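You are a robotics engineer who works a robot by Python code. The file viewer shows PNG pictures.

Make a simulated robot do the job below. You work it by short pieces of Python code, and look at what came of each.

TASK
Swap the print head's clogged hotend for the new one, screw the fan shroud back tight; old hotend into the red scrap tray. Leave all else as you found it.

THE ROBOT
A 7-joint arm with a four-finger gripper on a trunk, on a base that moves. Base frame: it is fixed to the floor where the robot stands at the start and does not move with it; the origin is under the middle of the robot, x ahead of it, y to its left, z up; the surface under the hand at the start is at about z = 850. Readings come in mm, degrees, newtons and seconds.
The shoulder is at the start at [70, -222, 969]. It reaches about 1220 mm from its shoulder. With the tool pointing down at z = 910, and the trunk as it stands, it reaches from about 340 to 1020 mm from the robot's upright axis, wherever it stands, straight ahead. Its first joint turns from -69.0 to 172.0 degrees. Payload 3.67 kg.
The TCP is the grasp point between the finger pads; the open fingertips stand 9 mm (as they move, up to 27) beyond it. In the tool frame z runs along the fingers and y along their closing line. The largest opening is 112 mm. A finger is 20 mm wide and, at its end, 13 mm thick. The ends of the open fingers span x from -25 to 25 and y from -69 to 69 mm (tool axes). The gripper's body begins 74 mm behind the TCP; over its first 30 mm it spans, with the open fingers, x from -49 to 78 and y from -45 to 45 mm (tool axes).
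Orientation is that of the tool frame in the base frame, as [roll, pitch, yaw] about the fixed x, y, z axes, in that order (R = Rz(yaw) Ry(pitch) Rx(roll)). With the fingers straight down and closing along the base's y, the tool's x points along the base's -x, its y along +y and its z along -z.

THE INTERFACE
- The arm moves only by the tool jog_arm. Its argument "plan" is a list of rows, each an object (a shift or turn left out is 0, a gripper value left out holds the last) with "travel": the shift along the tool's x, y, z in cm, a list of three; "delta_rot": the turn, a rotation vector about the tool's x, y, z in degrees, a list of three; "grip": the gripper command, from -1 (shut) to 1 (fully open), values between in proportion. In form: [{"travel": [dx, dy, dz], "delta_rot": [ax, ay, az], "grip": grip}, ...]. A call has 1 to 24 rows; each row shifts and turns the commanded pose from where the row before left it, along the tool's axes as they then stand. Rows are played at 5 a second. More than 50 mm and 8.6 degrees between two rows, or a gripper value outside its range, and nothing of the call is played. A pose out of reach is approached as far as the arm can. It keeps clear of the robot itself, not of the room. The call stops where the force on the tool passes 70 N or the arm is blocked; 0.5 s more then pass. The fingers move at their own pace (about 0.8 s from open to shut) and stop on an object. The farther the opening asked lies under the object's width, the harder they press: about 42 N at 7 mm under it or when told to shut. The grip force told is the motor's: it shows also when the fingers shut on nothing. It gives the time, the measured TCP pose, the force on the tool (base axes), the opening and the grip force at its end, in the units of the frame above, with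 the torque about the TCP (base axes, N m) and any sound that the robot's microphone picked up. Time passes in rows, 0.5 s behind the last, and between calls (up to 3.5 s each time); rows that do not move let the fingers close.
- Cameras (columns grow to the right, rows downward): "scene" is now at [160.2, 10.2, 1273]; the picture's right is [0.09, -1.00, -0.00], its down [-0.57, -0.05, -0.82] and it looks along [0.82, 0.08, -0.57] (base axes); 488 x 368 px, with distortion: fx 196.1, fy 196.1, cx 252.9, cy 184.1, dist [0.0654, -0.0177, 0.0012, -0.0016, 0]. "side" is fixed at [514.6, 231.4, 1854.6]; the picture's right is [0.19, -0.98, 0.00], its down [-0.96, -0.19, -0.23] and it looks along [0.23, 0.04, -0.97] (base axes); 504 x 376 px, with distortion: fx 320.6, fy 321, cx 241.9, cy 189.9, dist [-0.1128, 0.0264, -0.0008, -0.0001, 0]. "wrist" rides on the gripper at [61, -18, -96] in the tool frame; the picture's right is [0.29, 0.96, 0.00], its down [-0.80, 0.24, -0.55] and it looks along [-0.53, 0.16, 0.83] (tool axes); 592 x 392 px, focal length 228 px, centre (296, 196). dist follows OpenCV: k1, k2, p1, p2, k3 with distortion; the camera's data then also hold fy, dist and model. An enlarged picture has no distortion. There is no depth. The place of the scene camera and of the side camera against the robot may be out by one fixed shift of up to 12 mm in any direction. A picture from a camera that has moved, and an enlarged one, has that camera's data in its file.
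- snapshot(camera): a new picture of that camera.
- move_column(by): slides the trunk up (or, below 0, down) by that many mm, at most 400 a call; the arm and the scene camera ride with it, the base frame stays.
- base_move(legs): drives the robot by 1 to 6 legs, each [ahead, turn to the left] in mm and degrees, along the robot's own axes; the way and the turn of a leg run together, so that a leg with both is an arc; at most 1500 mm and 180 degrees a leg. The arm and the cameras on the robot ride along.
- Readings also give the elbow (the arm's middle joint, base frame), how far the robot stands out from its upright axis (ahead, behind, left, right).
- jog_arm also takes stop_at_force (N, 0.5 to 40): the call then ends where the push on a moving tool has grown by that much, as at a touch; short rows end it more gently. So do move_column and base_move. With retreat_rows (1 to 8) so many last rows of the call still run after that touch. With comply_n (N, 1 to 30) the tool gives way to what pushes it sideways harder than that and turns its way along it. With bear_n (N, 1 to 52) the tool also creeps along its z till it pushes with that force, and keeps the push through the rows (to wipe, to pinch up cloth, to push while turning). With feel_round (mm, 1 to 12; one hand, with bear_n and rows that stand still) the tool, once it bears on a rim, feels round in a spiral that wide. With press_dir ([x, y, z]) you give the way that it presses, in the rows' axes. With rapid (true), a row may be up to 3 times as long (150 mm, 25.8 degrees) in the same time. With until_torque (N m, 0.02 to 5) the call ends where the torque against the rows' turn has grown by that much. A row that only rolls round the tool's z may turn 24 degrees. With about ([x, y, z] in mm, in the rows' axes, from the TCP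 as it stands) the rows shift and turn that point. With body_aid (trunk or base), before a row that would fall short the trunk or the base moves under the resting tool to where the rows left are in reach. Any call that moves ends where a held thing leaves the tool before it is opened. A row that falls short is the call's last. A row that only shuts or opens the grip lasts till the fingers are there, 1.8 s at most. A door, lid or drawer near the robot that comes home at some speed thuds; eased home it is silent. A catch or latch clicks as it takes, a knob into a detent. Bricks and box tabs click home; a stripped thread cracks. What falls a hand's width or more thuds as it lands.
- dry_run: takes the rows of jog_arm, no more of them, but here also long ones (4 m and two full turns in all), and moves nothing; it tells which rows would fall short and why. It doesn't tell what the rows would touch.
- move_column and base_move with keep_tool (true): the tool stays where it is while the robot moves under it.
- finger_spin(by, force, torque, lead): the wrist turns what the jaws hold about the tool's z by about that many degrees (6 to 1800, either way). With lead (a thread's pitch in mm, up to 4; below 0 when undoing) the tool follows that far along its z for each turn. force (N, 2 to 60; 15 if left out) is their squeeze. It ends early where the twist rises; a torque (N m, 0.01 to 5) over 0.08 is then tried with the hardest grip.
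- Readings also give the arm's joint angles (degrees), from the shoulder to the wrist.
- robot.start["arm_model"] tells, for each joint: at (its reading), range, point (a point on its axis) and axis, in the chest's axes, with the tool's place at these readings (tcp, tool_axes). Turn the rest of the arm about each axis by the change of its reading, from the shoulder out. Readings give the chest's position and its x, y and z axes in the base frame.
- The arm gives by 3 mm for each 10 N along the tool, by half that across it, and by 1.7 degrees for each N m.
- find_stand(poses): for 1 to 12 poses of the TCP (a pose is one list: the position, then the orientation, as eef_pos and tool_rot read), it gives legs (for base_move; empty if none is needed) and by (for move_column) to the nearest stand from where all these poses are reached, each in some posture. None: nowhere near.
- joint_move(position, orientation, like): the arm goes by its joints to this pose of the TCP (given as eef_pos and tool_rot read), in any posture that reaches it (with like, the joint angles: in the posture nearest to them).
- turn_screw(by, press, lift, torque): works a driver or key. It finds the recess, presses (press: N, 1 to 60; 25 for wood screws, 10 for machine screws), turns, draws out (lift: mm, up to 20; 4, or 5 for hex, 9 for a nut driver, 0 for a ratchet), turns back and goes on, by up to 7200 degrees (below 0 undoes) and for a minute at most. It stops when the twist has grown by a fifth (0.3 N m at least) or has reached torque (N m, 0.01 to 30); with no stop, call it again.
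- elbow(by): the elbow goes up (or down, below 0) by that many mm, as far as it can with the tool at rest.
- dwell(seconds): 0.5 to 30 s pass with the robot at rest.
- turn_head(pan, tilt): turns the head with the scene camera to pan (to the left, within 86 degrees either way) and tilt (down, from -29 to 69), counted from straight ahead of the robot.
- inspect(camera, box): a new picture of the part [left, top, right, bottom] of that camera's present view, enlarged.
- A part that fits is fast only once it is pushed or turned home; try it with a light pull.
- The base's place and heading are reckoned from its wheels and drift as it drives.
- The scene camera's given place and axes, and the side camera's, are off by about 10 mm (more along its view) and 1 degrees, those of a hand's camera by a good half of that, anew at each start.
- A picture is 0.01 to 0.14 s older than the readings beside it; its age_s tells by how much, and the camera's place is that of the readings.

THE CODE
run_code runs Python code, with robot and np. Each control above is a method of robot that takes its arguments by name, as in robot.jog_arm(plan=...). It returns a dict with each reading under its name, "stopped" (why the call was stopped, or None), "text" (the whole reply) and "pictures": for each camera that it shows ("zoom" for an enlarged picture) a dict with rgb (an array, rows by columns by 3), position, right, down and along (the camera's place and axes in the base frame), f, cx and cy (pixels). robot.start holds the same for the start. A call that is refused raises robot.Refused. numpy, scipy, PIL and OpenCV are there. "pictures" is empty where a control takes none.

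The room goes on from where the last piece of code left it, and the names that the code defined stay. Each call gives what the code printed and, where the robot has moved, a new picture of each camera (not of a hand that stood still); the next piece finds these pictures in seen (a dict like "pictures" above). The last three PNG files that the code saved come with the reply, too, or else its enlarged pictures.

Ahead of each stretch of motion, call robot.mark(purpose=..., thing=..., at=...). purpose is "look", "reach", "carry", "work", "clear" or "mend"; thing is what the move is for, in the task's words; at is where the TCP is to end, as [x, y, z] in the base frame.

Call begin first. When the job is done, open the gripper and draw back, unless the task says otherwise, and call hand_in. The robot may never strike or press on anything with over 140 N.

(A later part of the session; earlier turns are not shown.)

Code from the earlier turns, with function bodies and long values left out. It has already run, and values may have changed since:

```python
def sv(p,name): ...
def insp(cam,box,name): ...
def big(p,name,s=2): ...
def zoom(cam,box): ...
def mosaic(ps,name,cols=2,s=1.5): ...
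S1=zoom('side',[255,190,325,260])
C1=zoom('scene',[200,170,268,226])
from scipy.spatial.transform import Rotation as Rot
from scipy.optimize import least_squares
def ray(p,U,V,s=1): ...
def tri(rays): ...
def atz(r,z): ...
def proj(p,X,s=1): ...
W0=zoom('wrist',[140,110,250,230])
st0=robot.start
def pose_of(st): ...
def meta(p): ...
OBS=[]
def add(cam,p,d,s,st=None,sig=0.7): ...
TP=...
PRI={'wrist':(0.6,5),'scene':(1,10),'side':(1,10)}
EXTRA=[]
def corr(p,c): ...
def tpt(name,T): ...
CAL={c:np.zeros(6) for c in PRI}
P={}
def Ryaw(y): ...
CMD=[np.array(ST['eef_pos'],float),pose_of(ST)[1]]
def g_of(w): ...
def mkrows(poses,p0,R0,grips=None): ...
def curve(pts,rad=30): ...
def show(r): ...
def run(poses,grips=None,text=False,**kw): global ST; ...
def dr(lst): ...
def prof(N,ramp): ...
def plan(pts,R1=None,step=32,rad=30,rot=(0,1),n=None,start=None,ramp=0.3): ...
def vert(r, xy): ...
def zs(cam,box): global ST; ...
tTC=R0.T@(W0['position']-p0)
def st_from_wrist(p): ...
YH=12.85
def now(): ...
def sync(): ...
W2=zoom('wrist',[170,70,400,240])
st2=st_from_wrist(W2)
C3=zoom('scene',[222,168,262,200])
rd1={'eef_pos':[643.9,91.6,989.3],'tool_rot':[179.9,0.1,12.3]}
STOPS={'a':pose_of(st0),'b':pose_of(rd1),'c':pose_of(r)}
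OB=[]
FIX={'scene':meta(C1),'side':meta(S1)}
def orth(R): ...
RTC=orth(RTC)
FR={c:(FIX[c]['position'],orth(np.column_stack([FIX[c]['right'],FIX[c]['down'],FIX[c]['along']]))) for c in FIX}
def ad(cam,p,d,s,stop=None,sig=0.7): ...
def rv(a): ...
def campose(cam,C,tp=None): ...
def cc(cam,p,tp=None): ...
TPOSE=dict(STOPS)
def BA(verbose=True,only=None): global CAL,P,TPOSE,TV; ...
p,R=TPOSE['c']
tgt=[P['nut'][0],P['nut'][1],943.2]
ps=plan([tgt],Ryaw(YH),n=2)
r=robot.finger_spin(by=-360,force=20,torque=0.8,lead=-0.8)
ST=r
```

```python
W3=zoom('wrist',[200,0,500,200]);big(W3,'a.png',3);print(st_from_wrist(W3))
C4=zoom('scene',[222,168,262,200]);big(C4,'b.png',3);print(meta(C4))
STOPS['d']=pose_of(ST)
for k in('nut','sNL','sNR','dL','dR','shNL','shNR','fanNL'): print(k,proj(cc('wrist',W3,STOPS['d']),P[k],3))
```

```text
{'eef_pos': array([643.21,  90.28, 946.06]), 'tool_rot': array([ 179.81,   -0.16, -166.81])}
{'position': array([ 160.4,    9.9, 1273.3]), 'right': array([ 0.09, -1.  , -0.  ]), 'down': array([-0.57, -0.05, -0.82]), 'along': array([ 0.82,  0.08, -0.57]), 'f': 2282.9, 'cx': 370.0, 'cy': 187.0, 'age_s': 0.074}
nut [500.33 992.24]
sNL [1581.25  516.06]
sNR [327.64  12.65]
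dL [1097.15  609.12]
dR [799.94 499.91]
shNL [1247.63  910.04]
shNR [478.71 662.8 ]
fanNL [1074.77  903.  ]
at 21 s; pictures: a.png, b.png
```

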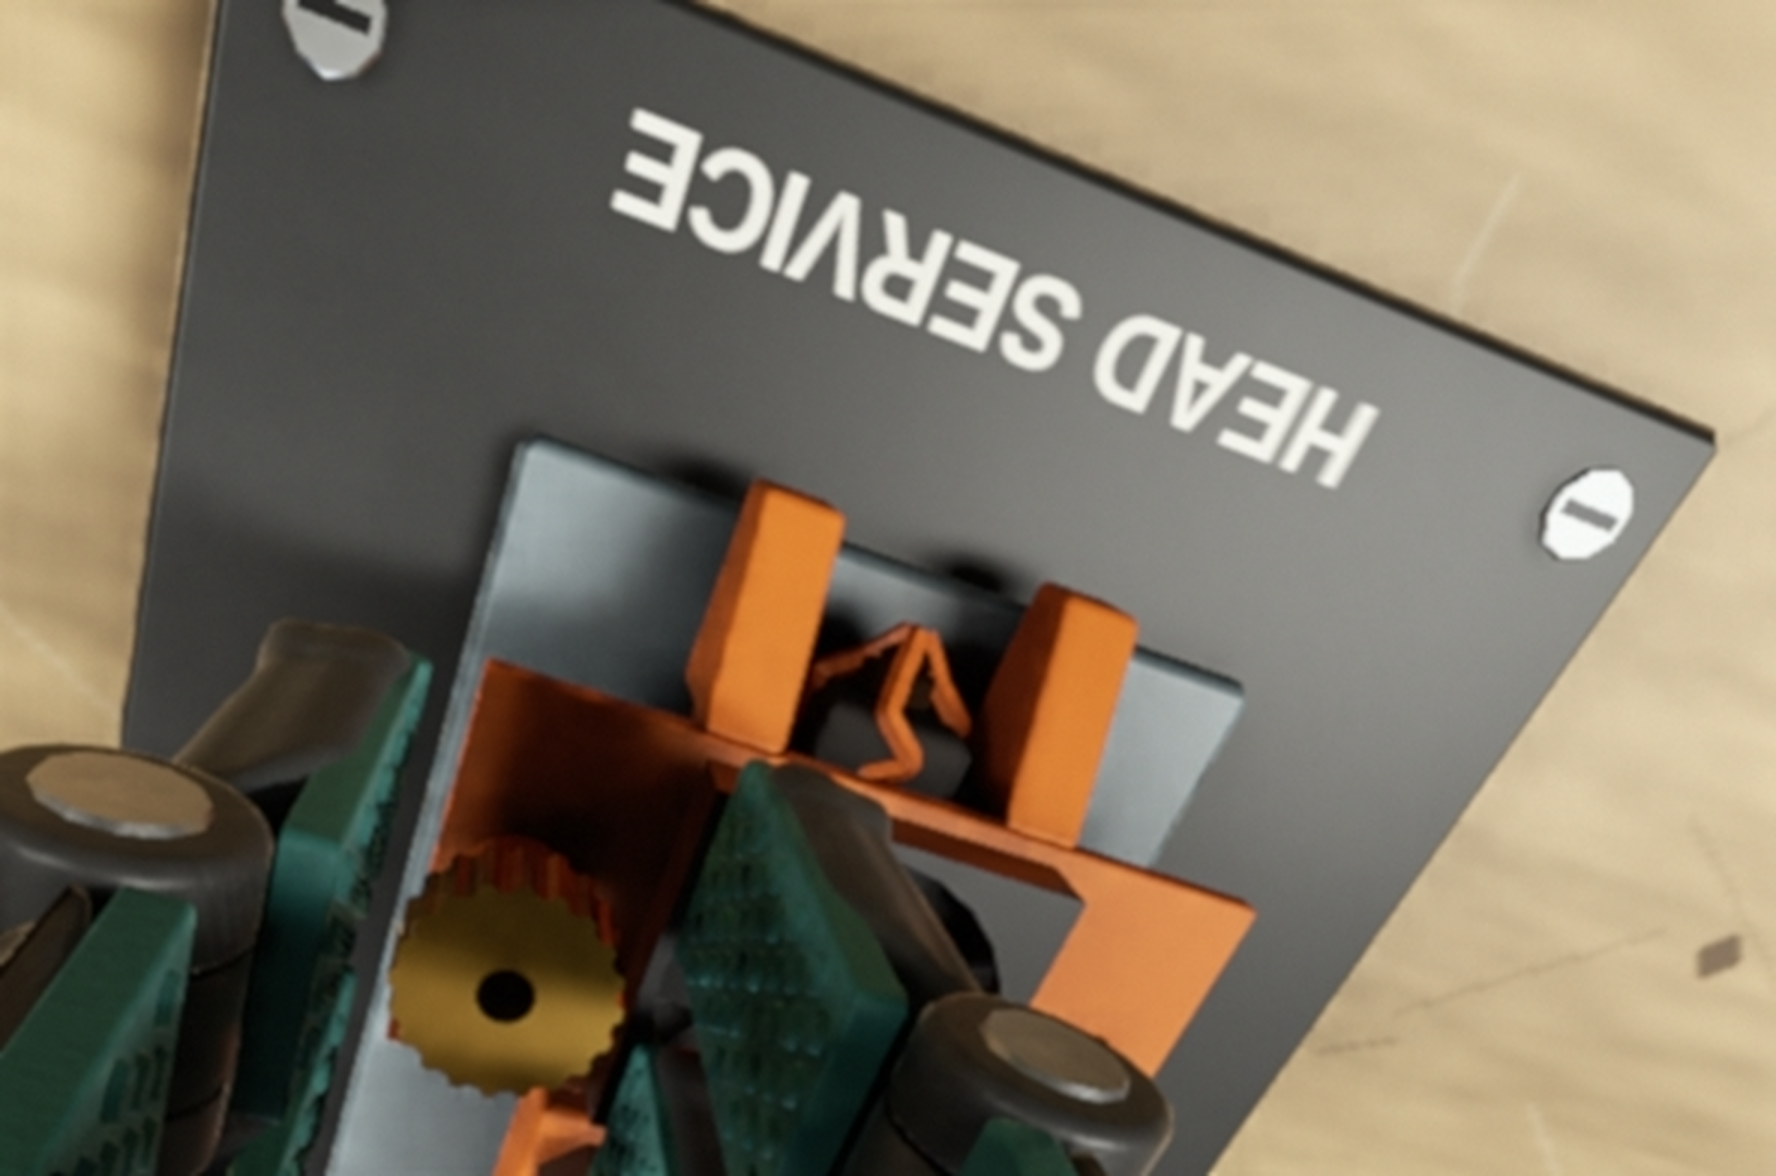

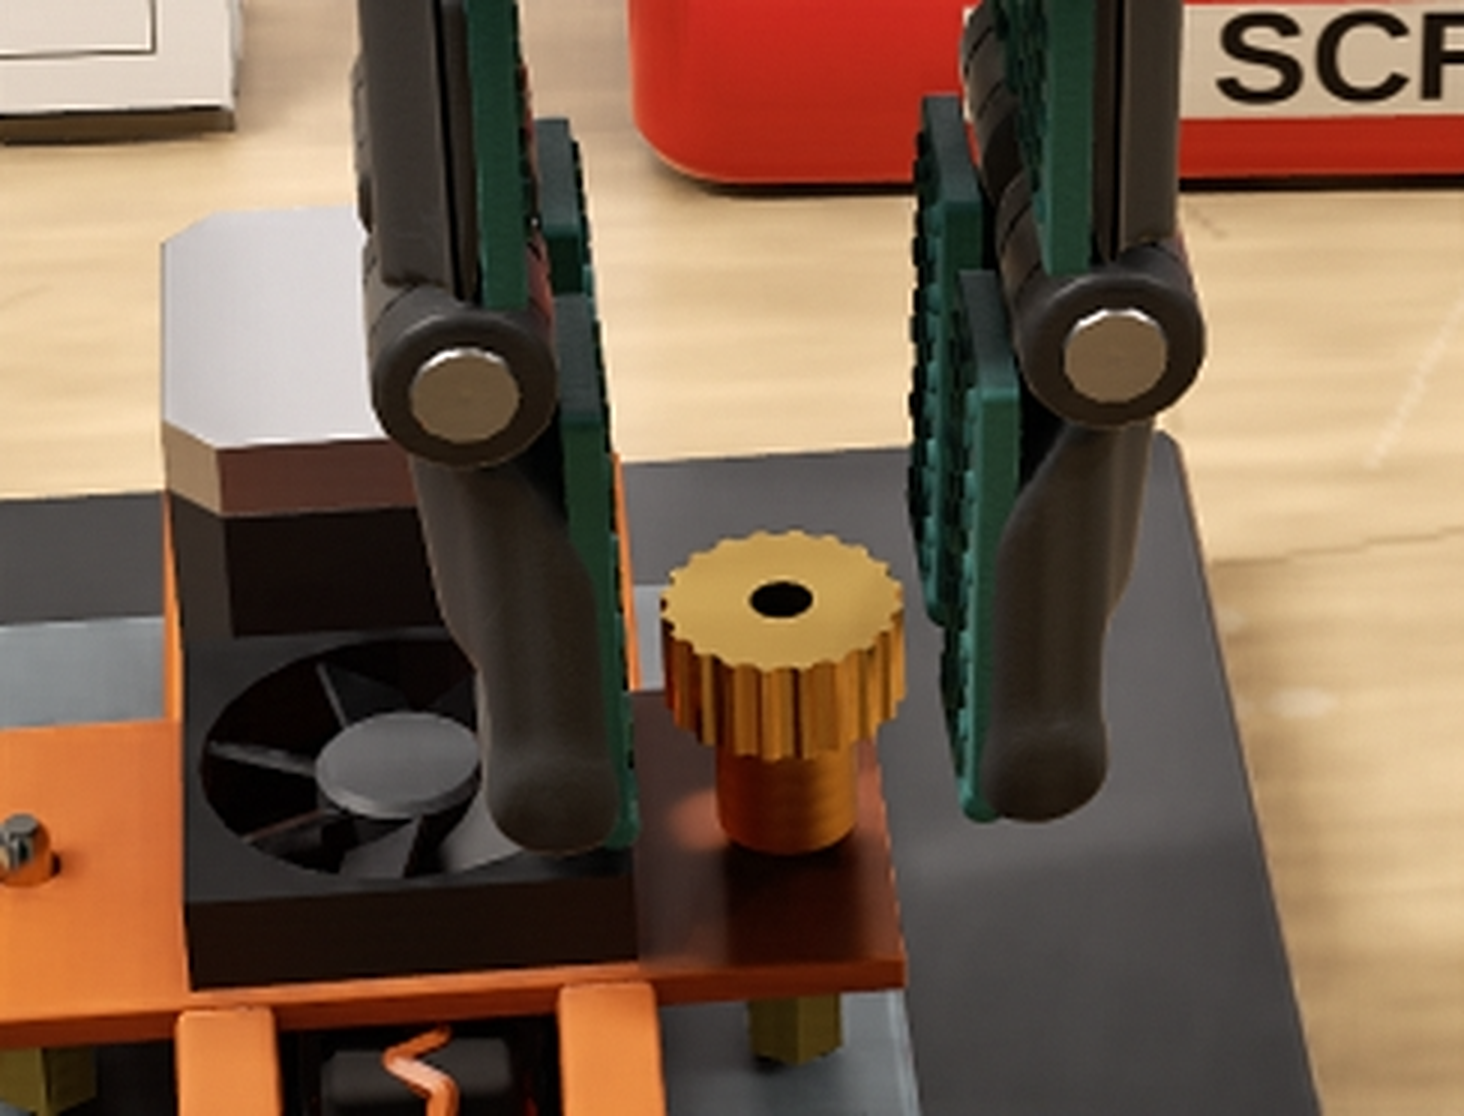

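```python
ad('wrist',W3,dict(sNL=(1589,514),sNR=(335,16),dL=(1098,609),dR=(802,501),shNL=(1254,914),shNR=(488,663),fanNL=(1081,903),nut1=(505,996)),3,'d')
TP.update({'d_y':(14.4,0.7),'d_z':(26.5,1),'d_yl':(27.5,10),'d_zl':(-22.3,0.5)})
ad('wrist',W3,{'T:d:o:1:-1':(431,664),'T:d:o:1:1':(748,763),'T:d:i:-1:1':(632,1046)},3,'d',1.5)
ad('scene',C4,{'T:d:l:1:1':(464,396),'T:d:l:1:-1':(1115,357),'nut1':(781,599)},3,'d',1)
CMD[:]=list(pose_of(ST))
run([(CMD[0]+[0,0,-2.2],CMD[1])])
r=robot.finger_spin(by=-1440,force=20,torque=0.8,lead=-0.8);ST=r;print(r['text'])
C5=zoom('scene',[222,168,262,200]);big(C5,'b.png',3)
```

```text
{'stopped': None, 't': 21.2, 'eef_pos': [644.1, 92.0, 943.9], 'tool_rot': [179.7, -0.2, -166.9], 'force': [-0.5, 0.4, -0.5], 'torque': [-0.01, 0.0, -0.01], 'opening': 28.4, 'gripper_force': 0.0, 'joint angles': [114.7, 21.1, 83.2, 102.8, 113.1, 87.2, -113.3], 'chest position': [-0.2, 0.1, 968.8]}
cmd [643.6  92.5 944. ] rows 1
t: 73.1
eef_pos: [644.2, 91.0, 950.1]
tool_rot: [179.9, -0.3, -126.6]
force: [-0.6, 0.4, 0.2]
torque: [0.0, -0.01, 0.0]
opening: 18.5
gripper_force: 41.8
joint angles: [110.7, 21.2, 88.5, 102.1, 110.3, 92.1, -152.5]
elbow: [533.0, -374.0, 1146.3]
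trunk travel left (down, up): [-418.0, 422.0]
robot x, y, heading: [0.7, -0.1, 0.0]
stands out: [694.0, 280.0, 300.0, 444.0]
chest position: [-0.3, 0.1, 968.8]
chest axes: [[1.0, 0.0, -0.0002], [0.0, 1.0, 0.0002], [0.0002, -0.0002, 1.0]]
head pan, tilt: [5.4, 34.8]
fingers rolled: -1120.0
strokes: 7
stopped: it has come off its thread and is still held
at 73 s; pictures: scene, wrist, side, b.png
```

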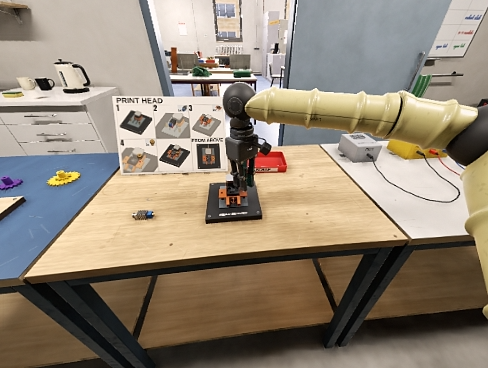

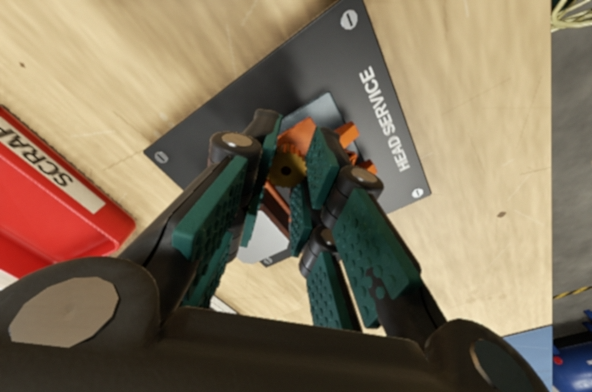

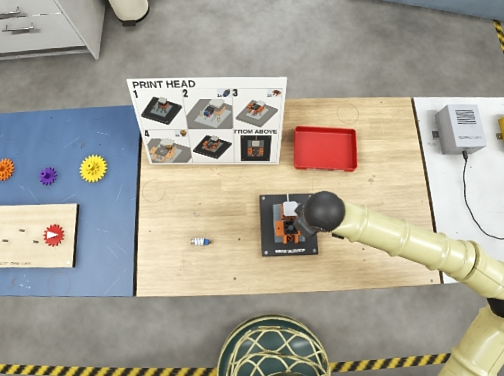

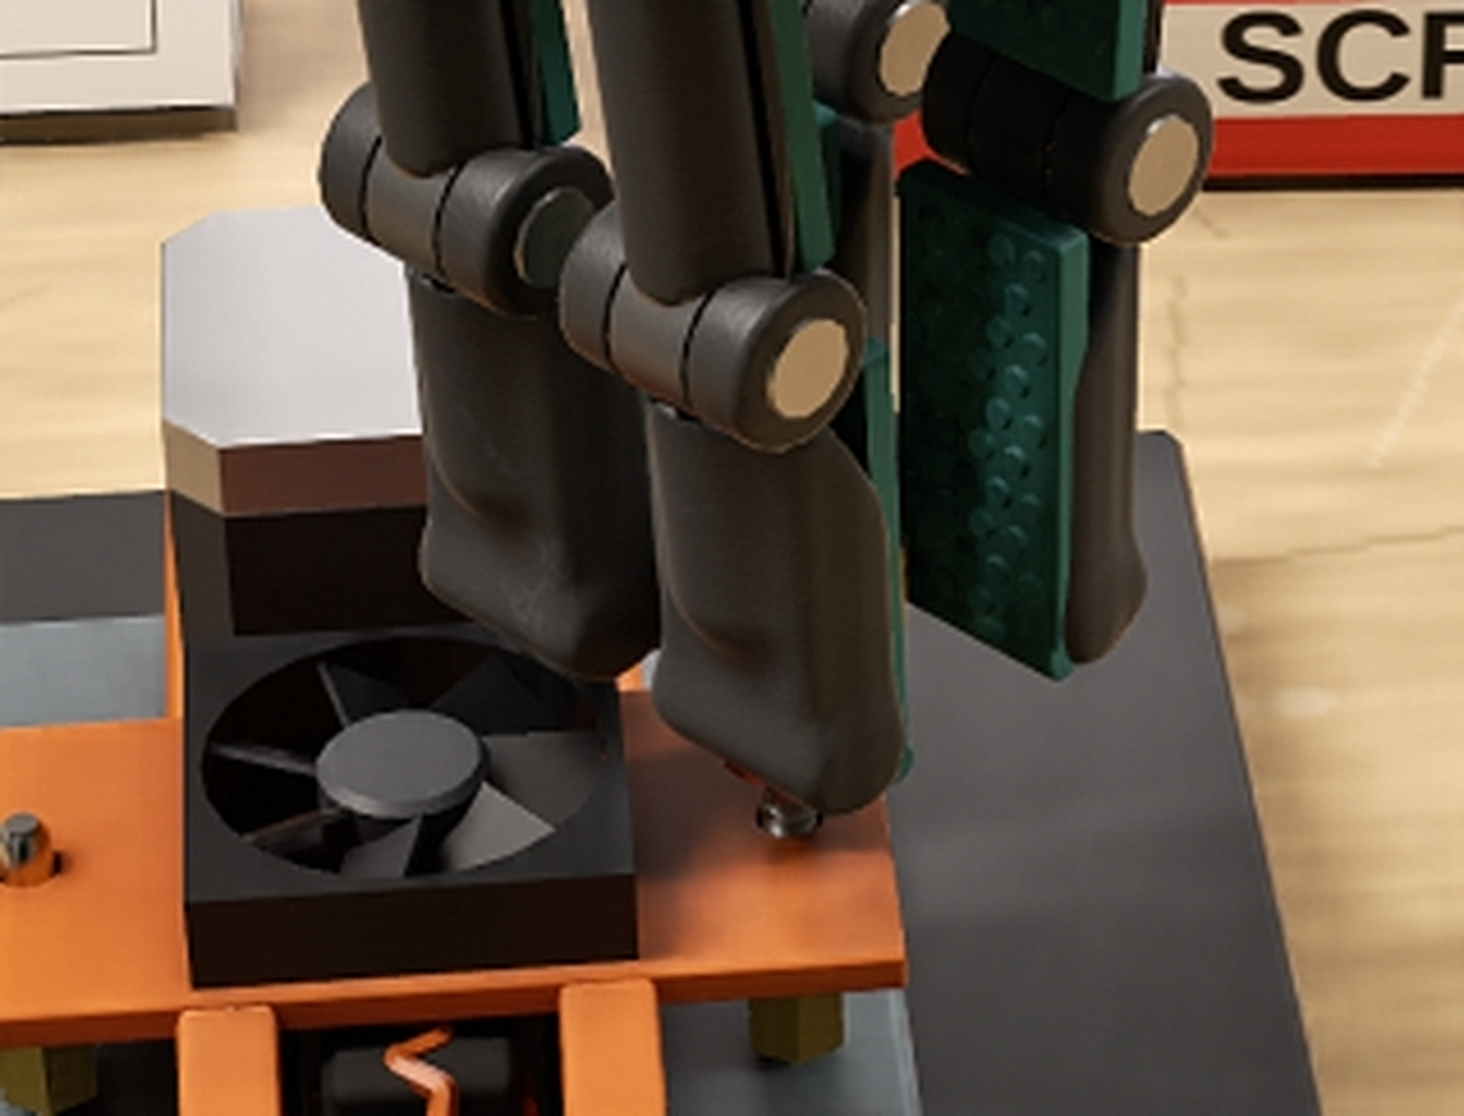

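```python
WN=zoom('wrist',[230,120,350,210]);stN=ST
uH=np.array([np.cos(np.radians(YH)),np.sin(np.radians(YH)),0]);vH=np.array([-uH[1],uH[0],0]);zH=np.array([0,0,1.])
CMD[:]=list(pose_of(ST))
NP=np.array([664.5,4.0])
robot.mark(purpose='carry',thing='thumb nut of the fan shroud',at=[664.5,4.0,892])
ps=plan([[644.2,91,978],[*NP,965],[*NP,897]],Ryaw(115),rad=[15,35],rot=(0.07,0.95),ramp=0.2)
print(len(ps));run(ps)
ps=[(np.array([*NP,897-1.0*(i+1)]),Ryaw(115)) for i in range(9)]
r=run(ps,stop_at_force=3,text=True)
W4=zoom('wrist',[230,120,350,210]);C6=zoom('scene',[255,188,295,220]);mosaic([WN,W4,C6],'a.png')
```

```text
20
{'stopped': None, 't': 77.5, 'eef_pos': [664.9, 4.9, 898.3], 'tool_rot': [-180.0, -0.1, 115.1], 'force': [-0.3, -1.0, -0.7], 'torque': [0.01, 0.06, 0.01], 'opening': 18.5, 'gripper_force': 41.5, 'joint angles': [119.7, 28.1, 71.1, 107.0, 114.1, 79.2, -43.0], 'chest position': [-0.2, 0.1, 969.0]}
cmd [664.5   4.  897. ] rows 20
t: 80.1
eef_pos: [664.2, 3.5, 891.0]
tool_rot: [179.9, -0.1, 115.2]
force: [-0.3, 0.7, 0.4]
torque: [0.03, 0.0, -0.03]
opening: 18.5
gripper_force: 41.6
joint angles: [119.3, 28.3, 70.7, 107.4, 113.6, 78.7, -42.8]
elbow: [487.9, -438.3, 1191.4]
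joints allow a turn about the tool's z of: [250.0, -130.0]
trunk travel left (down, up): [-418.0, 422.0]
robot x, y, heading: [0.7, -0.1, 0.0]
stands out: [719.0, 280.0, 300.0, 523.0]
chest position: [-0.3, 0.1, 968.9]
chest axes: [[1.0, 0.0, -0.0002], [0.0, 1.0, 0.0003], [0.0002, -0.0003, 1.0]]
head pan, tilt: [5.4, 34.8]
stopped in row 9: the force on the tool changed by as much as was asked; the commanded pose now lies on the row's line, as far along as the tool got
cmd [664.2   3.5 891. ] rows 9
at 80 s; pictures: scene, wrist, side, a.png
```

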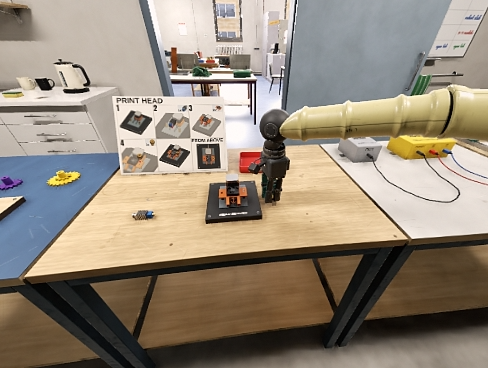

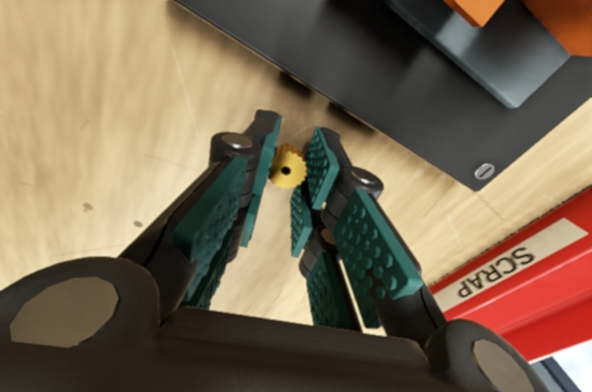

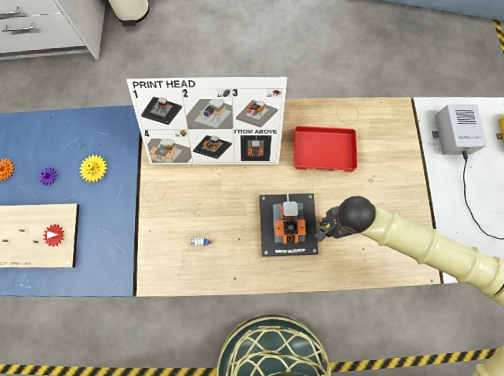

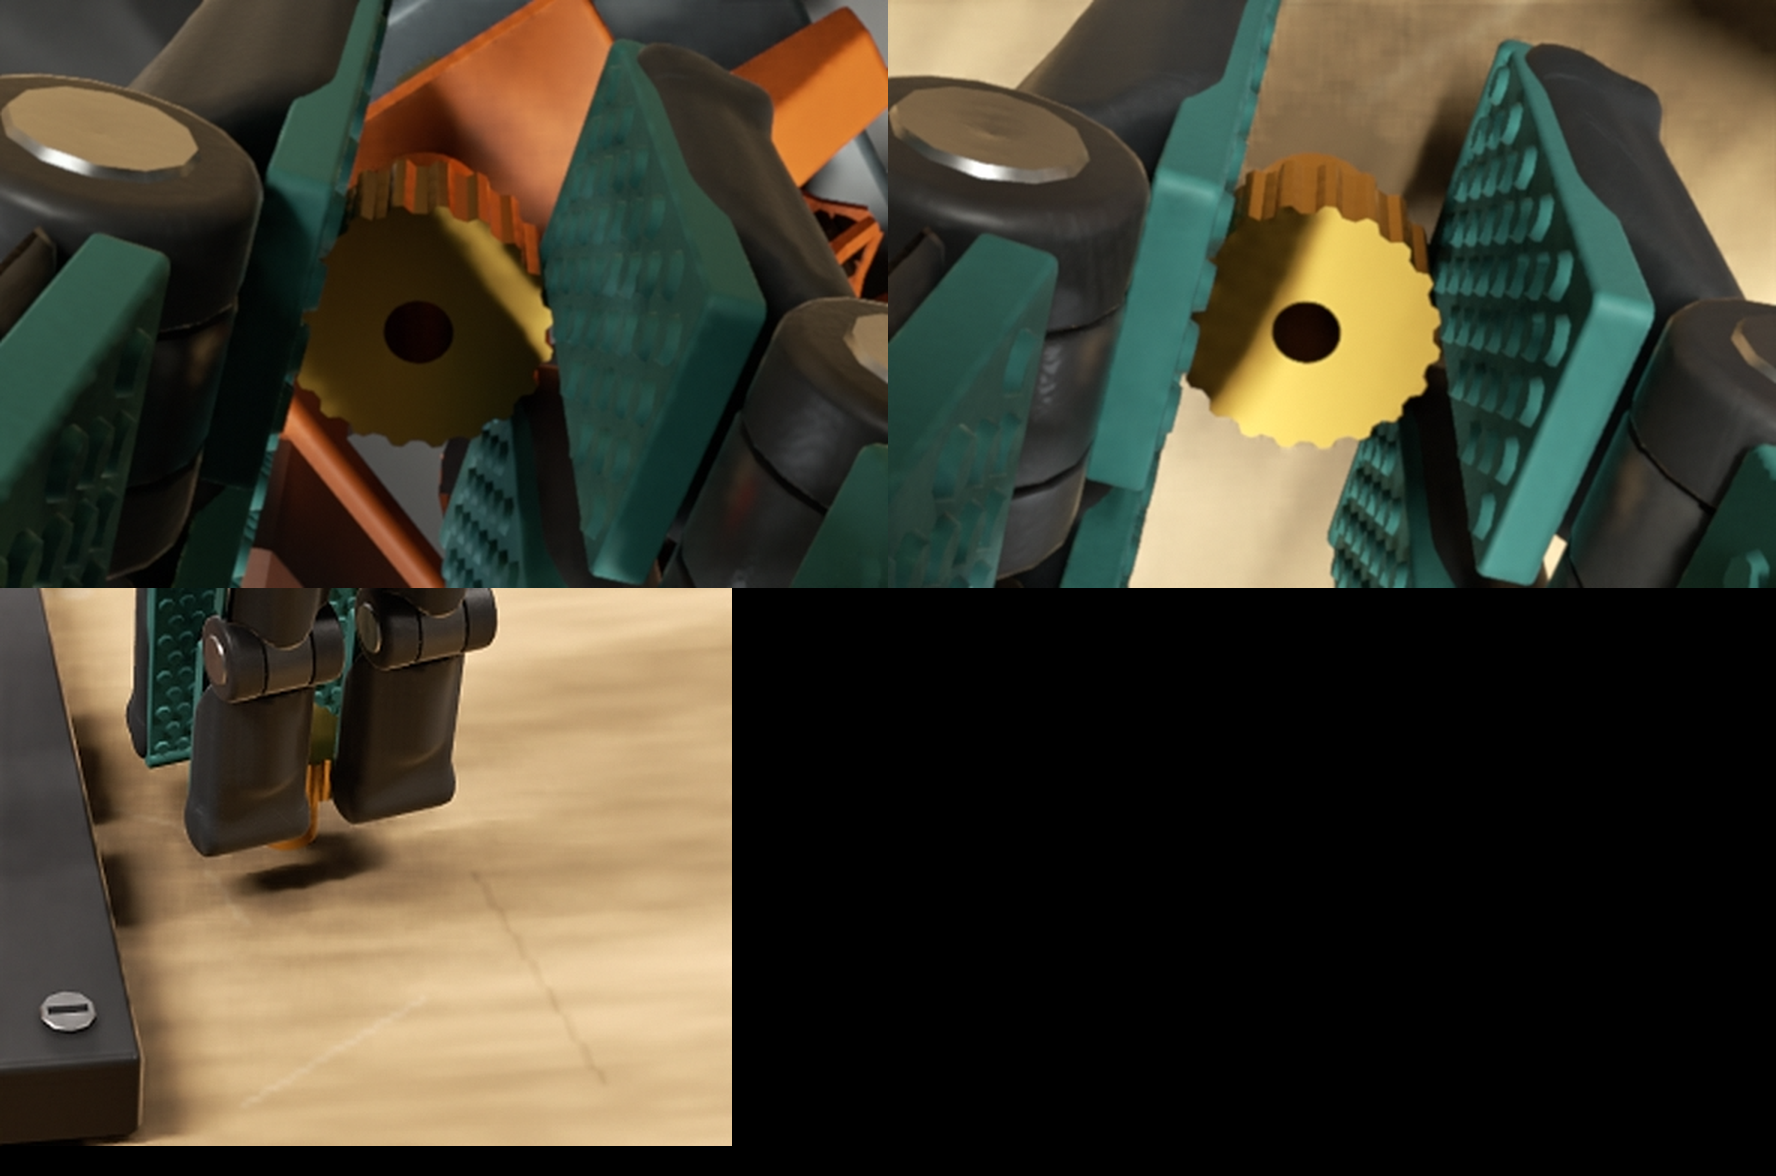

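```python
stNP=ST
YH=12.65
uH=np.array([np.cos(np.radians(YH)),np.sin(np.radians(YH)),0]);vH=np.array([-uH[1],uH[0],0])
def hold(n): return [(CMD[0].copy(),CMD[1].copy())]*n
robot.mark(purpose='clear',thing='thumb nut of the fan shroud',at=[664.2,3.5,891])
run(hold(2),[g_of(26),g_of(36)])
F=P['hub'][:2]
robot.mark(purpose='reach',thing='fan shroud',at=[float(F[0]),float(F[1]),929.5])
ps=plan([[664.2,3.5,975],[*F,980],[*F,952]],Ryaw(YH),rad=[45,22],rot=(0.08,0.85),ramp=0.25)
N=len(ps);r=run(ps,[None]*3+[g_of(49)]*(N-3))
W5=zoom('wrist',[150,0,450,230]);big(W5,'a.png',3)
C7=zoom('scene',[210,160,290,220]);big(C7,'b.png',3)
STOPS['e']=pose_of(ST)
for k in('hub','m1','m2','m3','m6','sNL','sNR','shFL','shFR','fanFL','fanFR'): print(k,proj(cc('wrist',W5,STOPS['e']),P[k],3))
```

```text
{'stopped': None, 't': 81.0, 'eef_pos': [664.5, 4.0, 890.5], 'tool_rot': [179.9, -0.1, 115.2], 'force': [0.0, -0.1, 0.2], 'torque': [0.04, -0.05, -0.02], 'opening': 35.9, 'gripper_force': 0.0, 'joint angles': [119.3, 28.2, 70.7, 107.4, 113.6, 78.7, -42.8], 'chest position': [-0.3, 0.1, 968.9]}
cmd [664.2   3.5 891. ] rows 2
{'stopped': None, 't': 85.7, 'eef_pos': [636.6, 127.7, 952.8], 'tool_rot': [179.8, 0.1, 12.5], 'force': [-0.3, 0.3, 0.4], 'torque': [-0.01, -0.01, 0.01], 'opening': 49.3, 'gripper_force': 0.1, 'joint angles': [135.1, 10.9, 60.0, 100.6, 133.3, 69.1, 56.5], 'chest position': [-0.4, 0.2, 969.0]}
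cmd [636.66 125.82 952.  ] rows 21
hub [835.19 787.15]
m1 [768.93 503.07]
m2 [1073.96  599.28]
m3 [1144.98  562.4 ]
m6 [728.4  427.24]
sNL [317.78 932.82]
sNR [1104.2  1119.55]
shFL [515.15 478.03]
shFR [1219.38  693.89]
fanFL [713.27 578.69]
fanFR [1049.78  678.22]
at 86 s; pictures: scene, wrist, side, a.png, b.png
```

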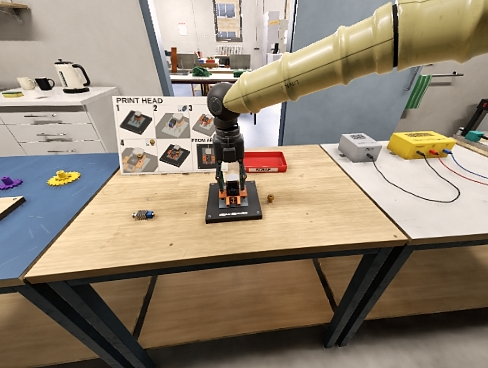

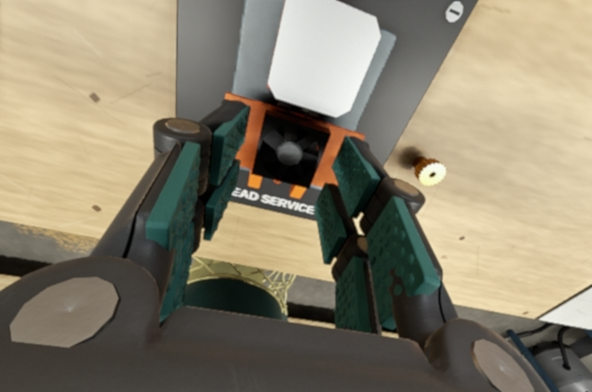

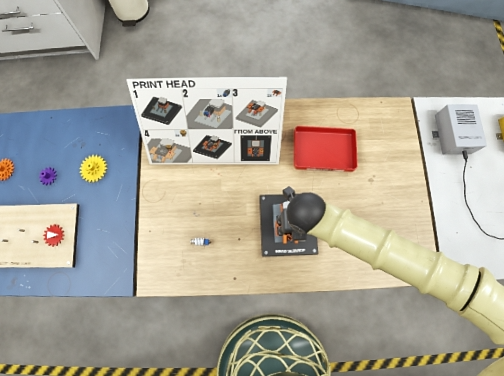

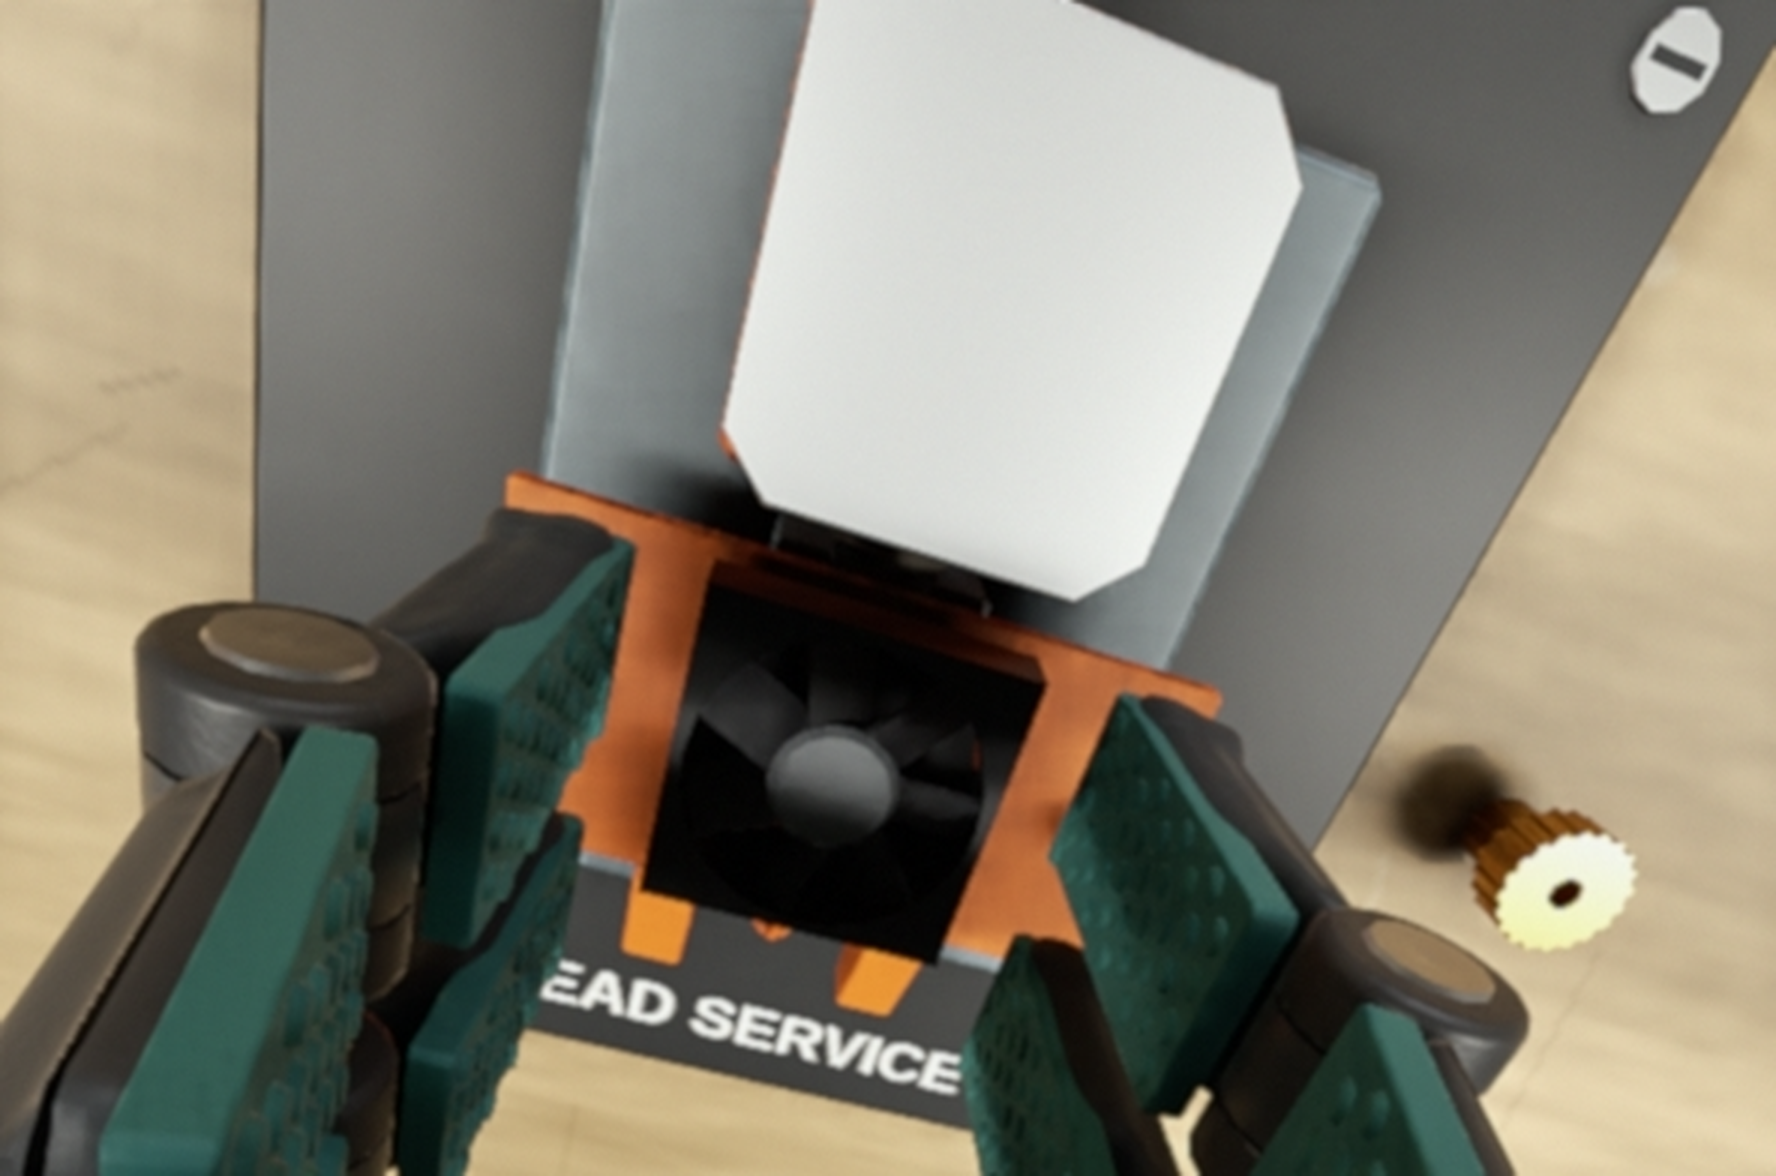

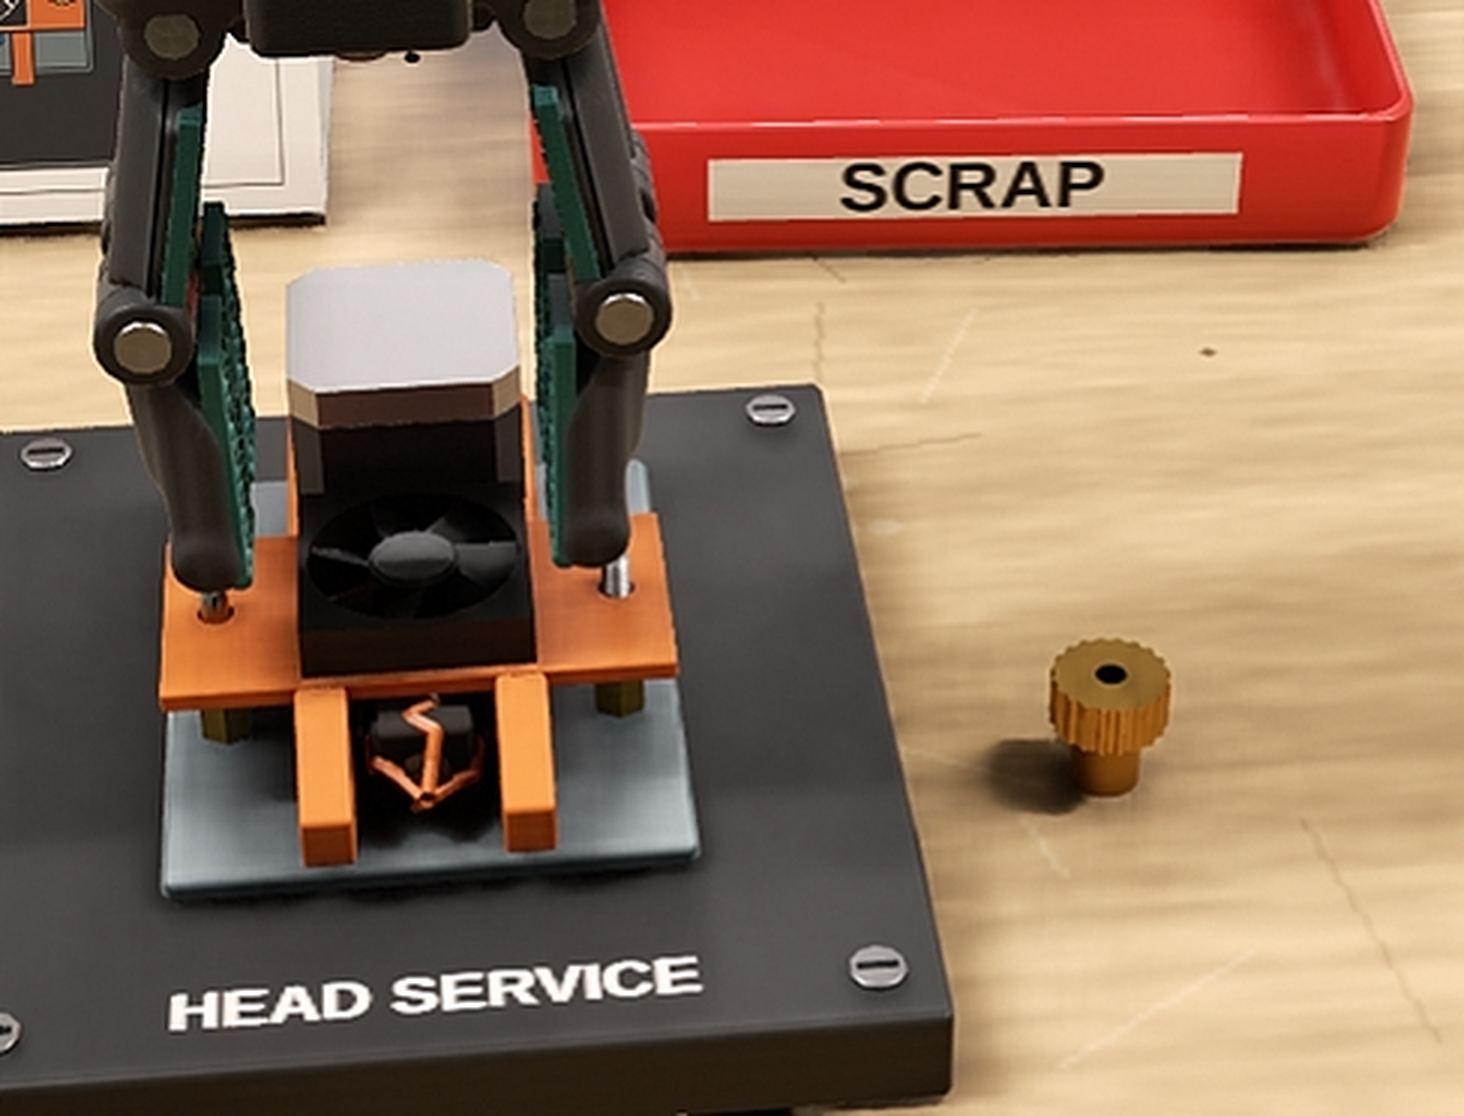

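```python
ad('wrist',W5,dict(hub=(832,789),m1=(764,502),m2=(1073,601),m3=(1146,564),m6=(723,426),m4=(1278,89),sFR=(1678,62),shFL=(507,479),shFR=(1222,697),fanFL=(708,580),fanFR=(1046,683),fanNL=(642,889),fanNR=(937,965),nutT=(1565,893)),3,'e')
TP.update({'e_y':(24.9,0.7),'e_z':(26,1),'e_yl':(38,10),'e_zl':(-23,1)})
ad('wrist',W5,{'T:e:o:1:-1':(636,548),'T:e:i:-1:-1':(584,823),'T:e:o:1:1':(1119,697),'T:e:i:1:1':(1048,857),'T:e:i:-1:1':(1015,937)},3,'e',1.5)
ad('scene',C7,{'T:e:l:-1:-1':(141,346),'T:e:l:-1:1':(623,316),'nutT':(1109,673),'hub':(414,555),'sNR':(878,965),'sFR':(771,408),'sFL':(45,452)},3,'e',0.7)
BA(only=['nut','pin','hub','m2','sNL','sFL','sNR','h1','nutT'])
p,R=TPOSE['e'];print('hub in tool',R.T@(P['hub']-p))
O=(P['nut']+P['pin'])/2;O[2]=0
def H(X): d=np.array(X)-O;return np.array([d@uH,d@vH,d[2]])
def B(u,v,z): return O+u*uH+v*vH+z*zH
for k in P: print(k,H(P[k]),end='; ')
c=cc('scene',C1);s=cc('side',S1)
print();print('plate NL',H(tri([ray(c,165,975,3),ray(s,311,1058,3)])[0]),'NR',H(tri([ray(c,1290,895,3),ray(s,1210,1028,3)])[0]))
print('grey NL',H(tri([ray(c,429,750,3),ray(s,508,836,3)])[0]),'NR',H(tri([ray(c,1013,710,3),ray(s,993,820,3)])[0]))
w=cc('wrist',W0,TPOSE['a']);w3=cc('wrist',W3,TPOSE['d'])
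a=tri([ray(w,858,517,3),ray(w3,1076,846,3),ray(c,574,540,3)]);print('duct root top',H(a[0]),a[1],H(vert(ray(w,903,467,3),a[0])))
print('under',H(vert(ray(c,428,563,3),P['shNL'])))
```

```text
rms 0.45453544853659816
wrist [-0.08  0.54 -0.02  3.36  3.02  6.52]
scene [ -0.18  -0.69  -0.57   1.27  -0.32 -21.17]
side [-0.11 -0.72  0.3  -3.82  7.22  6.55]
stop a [ 0.01 -0.03 -0.    0.59 -0.1   0.4 ]
stop b [-0.06  0.02  0.04 -0.93  0.52  0.31]
stop c [-0.06 -0.03  0.05  0.27  0.12  0.08]
stop d [-0.03 -0.02 -0.05  0.18 -0.32  0.21]
stop e [ 0.    0.04 -0.02 -0.09 -0.21 -1.24]
{'xo': 25.0, 'xi': 5.1, 'xu': 26.5, 'yu': 28.0, 'zu': -78.0, 'xl': 26.2, 'a_y': 56.8, 'a_z': 8.6, 'a_yl': 69.5, 'a_zl': -40.1, 'b_y': 19.4, 'b_z': 26.4, 'b_yl': 32.0, 'b_zl': -23.0, 'c_y': 16.7, 'c_z': 26.2, 'c_yl': 29.6, 'c_zl': -22.5, 'd_y': 14.3, 'd_z': 26.1, 'd_yl': 27.4, 'd_zl': -21.8, 'e_y': 25.1, 'e_z': 25.3, 'e_yl': 38.0, 'e_zl': -23.3}
nut [644.3   91.84 926.01]
pin [629.18 160.35 906.42]
hub [636.74 126.01 911.23]
m2 [671.58 117.64 925.49]
sNL [554.17 182.46 871.14]
sFL [716.36 218.94 871.09]
sNR [586.18  39.79 871.01]
h1 [556.92 401.17 871.75]
nutT [665.24   4.   873.62]
hub in tool [ 0.    1.36 40.33]
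sFL [ 98.03  73.16 871.09]; sFR [ 98.04 -73.25 871.08]; sNL [-68.23  73.08 871.14]; sNR [-68.24 -73.14 871.01]; nut [ -0.12 -35.08 926.01]; pin [  0.12  35.08 906.42]; hub [ -0.02  -0.08 911.23]; shFL [ 21.61  43.89 902.29]; shFR [ 21.91 -43.91 902.2 ]; shNL [-21.72  43.95 901.23]; shNR [-22.21 -44.11 901.3 ]; fanNL [-19.93  19.58 911.53]; fanNR [-19.96 -19.97 911.66]; fanFR [ 20.04 -20.07 911.72]; dL [-43.71  16.84 888.7 ]; dR [-44.11 -17.45 889.62]; m1 [ 32.09  15.6  925.48]; m2 [ 32.14 -15.88 925.49]; m3 [ 37.48 -21.23 925.59]; m4 [ 74.07 -16.08 925.51]; m5 [ 74.11  15.55 925.48]; m6 [ 37.38  20.8  925.49]; tip [-31.26 237.42 861.16]; h1 [-17.64 285.88 871.75]; h2 [-19.15 260.12 871.84]; h3 [-40.42 261.31 871.6 ]; h4 [-38.97 287.08 871.67]; fanFL [ 20.02  19.68 912.1 ]; nut1 [ -0.19 -35.07 926.68]; nutT [   1.07 -125.37  873.62]; 
plate NL [-78.58  83.9  869.4 ] NR [-78.52 -84.41 867.93]
grey NL [-39.14  45.59 875.02] NR [-39.09 -45.76 874.42]
duct root top [-22.77  21.14 901.54] [0.15295435236914745, 0.04570653852901836, 0.1548507516458061] [-22.55  21.4  881.71]
under [-21.73  44.   898.3 ]
at 86 s; pictures: none, as the robot has not moved
```

```python
CMD[:]=[TPOSE['e'][0].copy(),TPOSE['e'][1].copy()]
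RH=Ryaw(YH)
ps=plan([B(0,0,940),B(0,0,929.2)],RH,step=5,rot=(0,0.5))
r=run(ps,stop_at_force=6)
if not r['stopped']:
    r=run(hold(3),[g_of(43),g_of(38),g_of(34)])
W6=zoom('wrist',[170,40,440,240]);big(W6,'a.png',3)
C8=zoom('scene',[210,175,258,213]);big(C8,'b.png',3)
```

```text
{'stopped': None, 't': 87.4, 'eef_pos': [638.2, 126.2, 929.5], 'tool_rot': [179.9, 0.1, 12.5], 'force': [-0.5, 0.2, 0.6], 'torque': [-0.01, -0.06, 0.02], 'opening': 49.3, 'gripper_force': 0.0, 'joint angles': [134.0, 10.7, 59.1, 101.5, 132.1, 67.2, 57.1], 'chest position': [-0.3, 0.1, 969.0]}
cmd [636.74 126.09 929.2 ] rows 6
{'stopped': None, 't': 88.9, 'eef_pos': [638.3, 126.6, 929.6], 'tool_rot': [180.0, 0.2, 12.5], 'force': [0.5, 1.5, 0.2], 'torque': [0.01, -0.03, 0.01], 'opening': 40.0, 'gripper_force': 25.2, 'joint angles': [134.0, 10.8, 59.1, 101.5, 132.1, 67.2, 57.0], 'chest position': [-0.4, 0.2, 968.9]}
cmd [636.74 126.09 929.2 ] rows 3
at 89 s; pictures: scene, wrist, side, a.png, b.png
```

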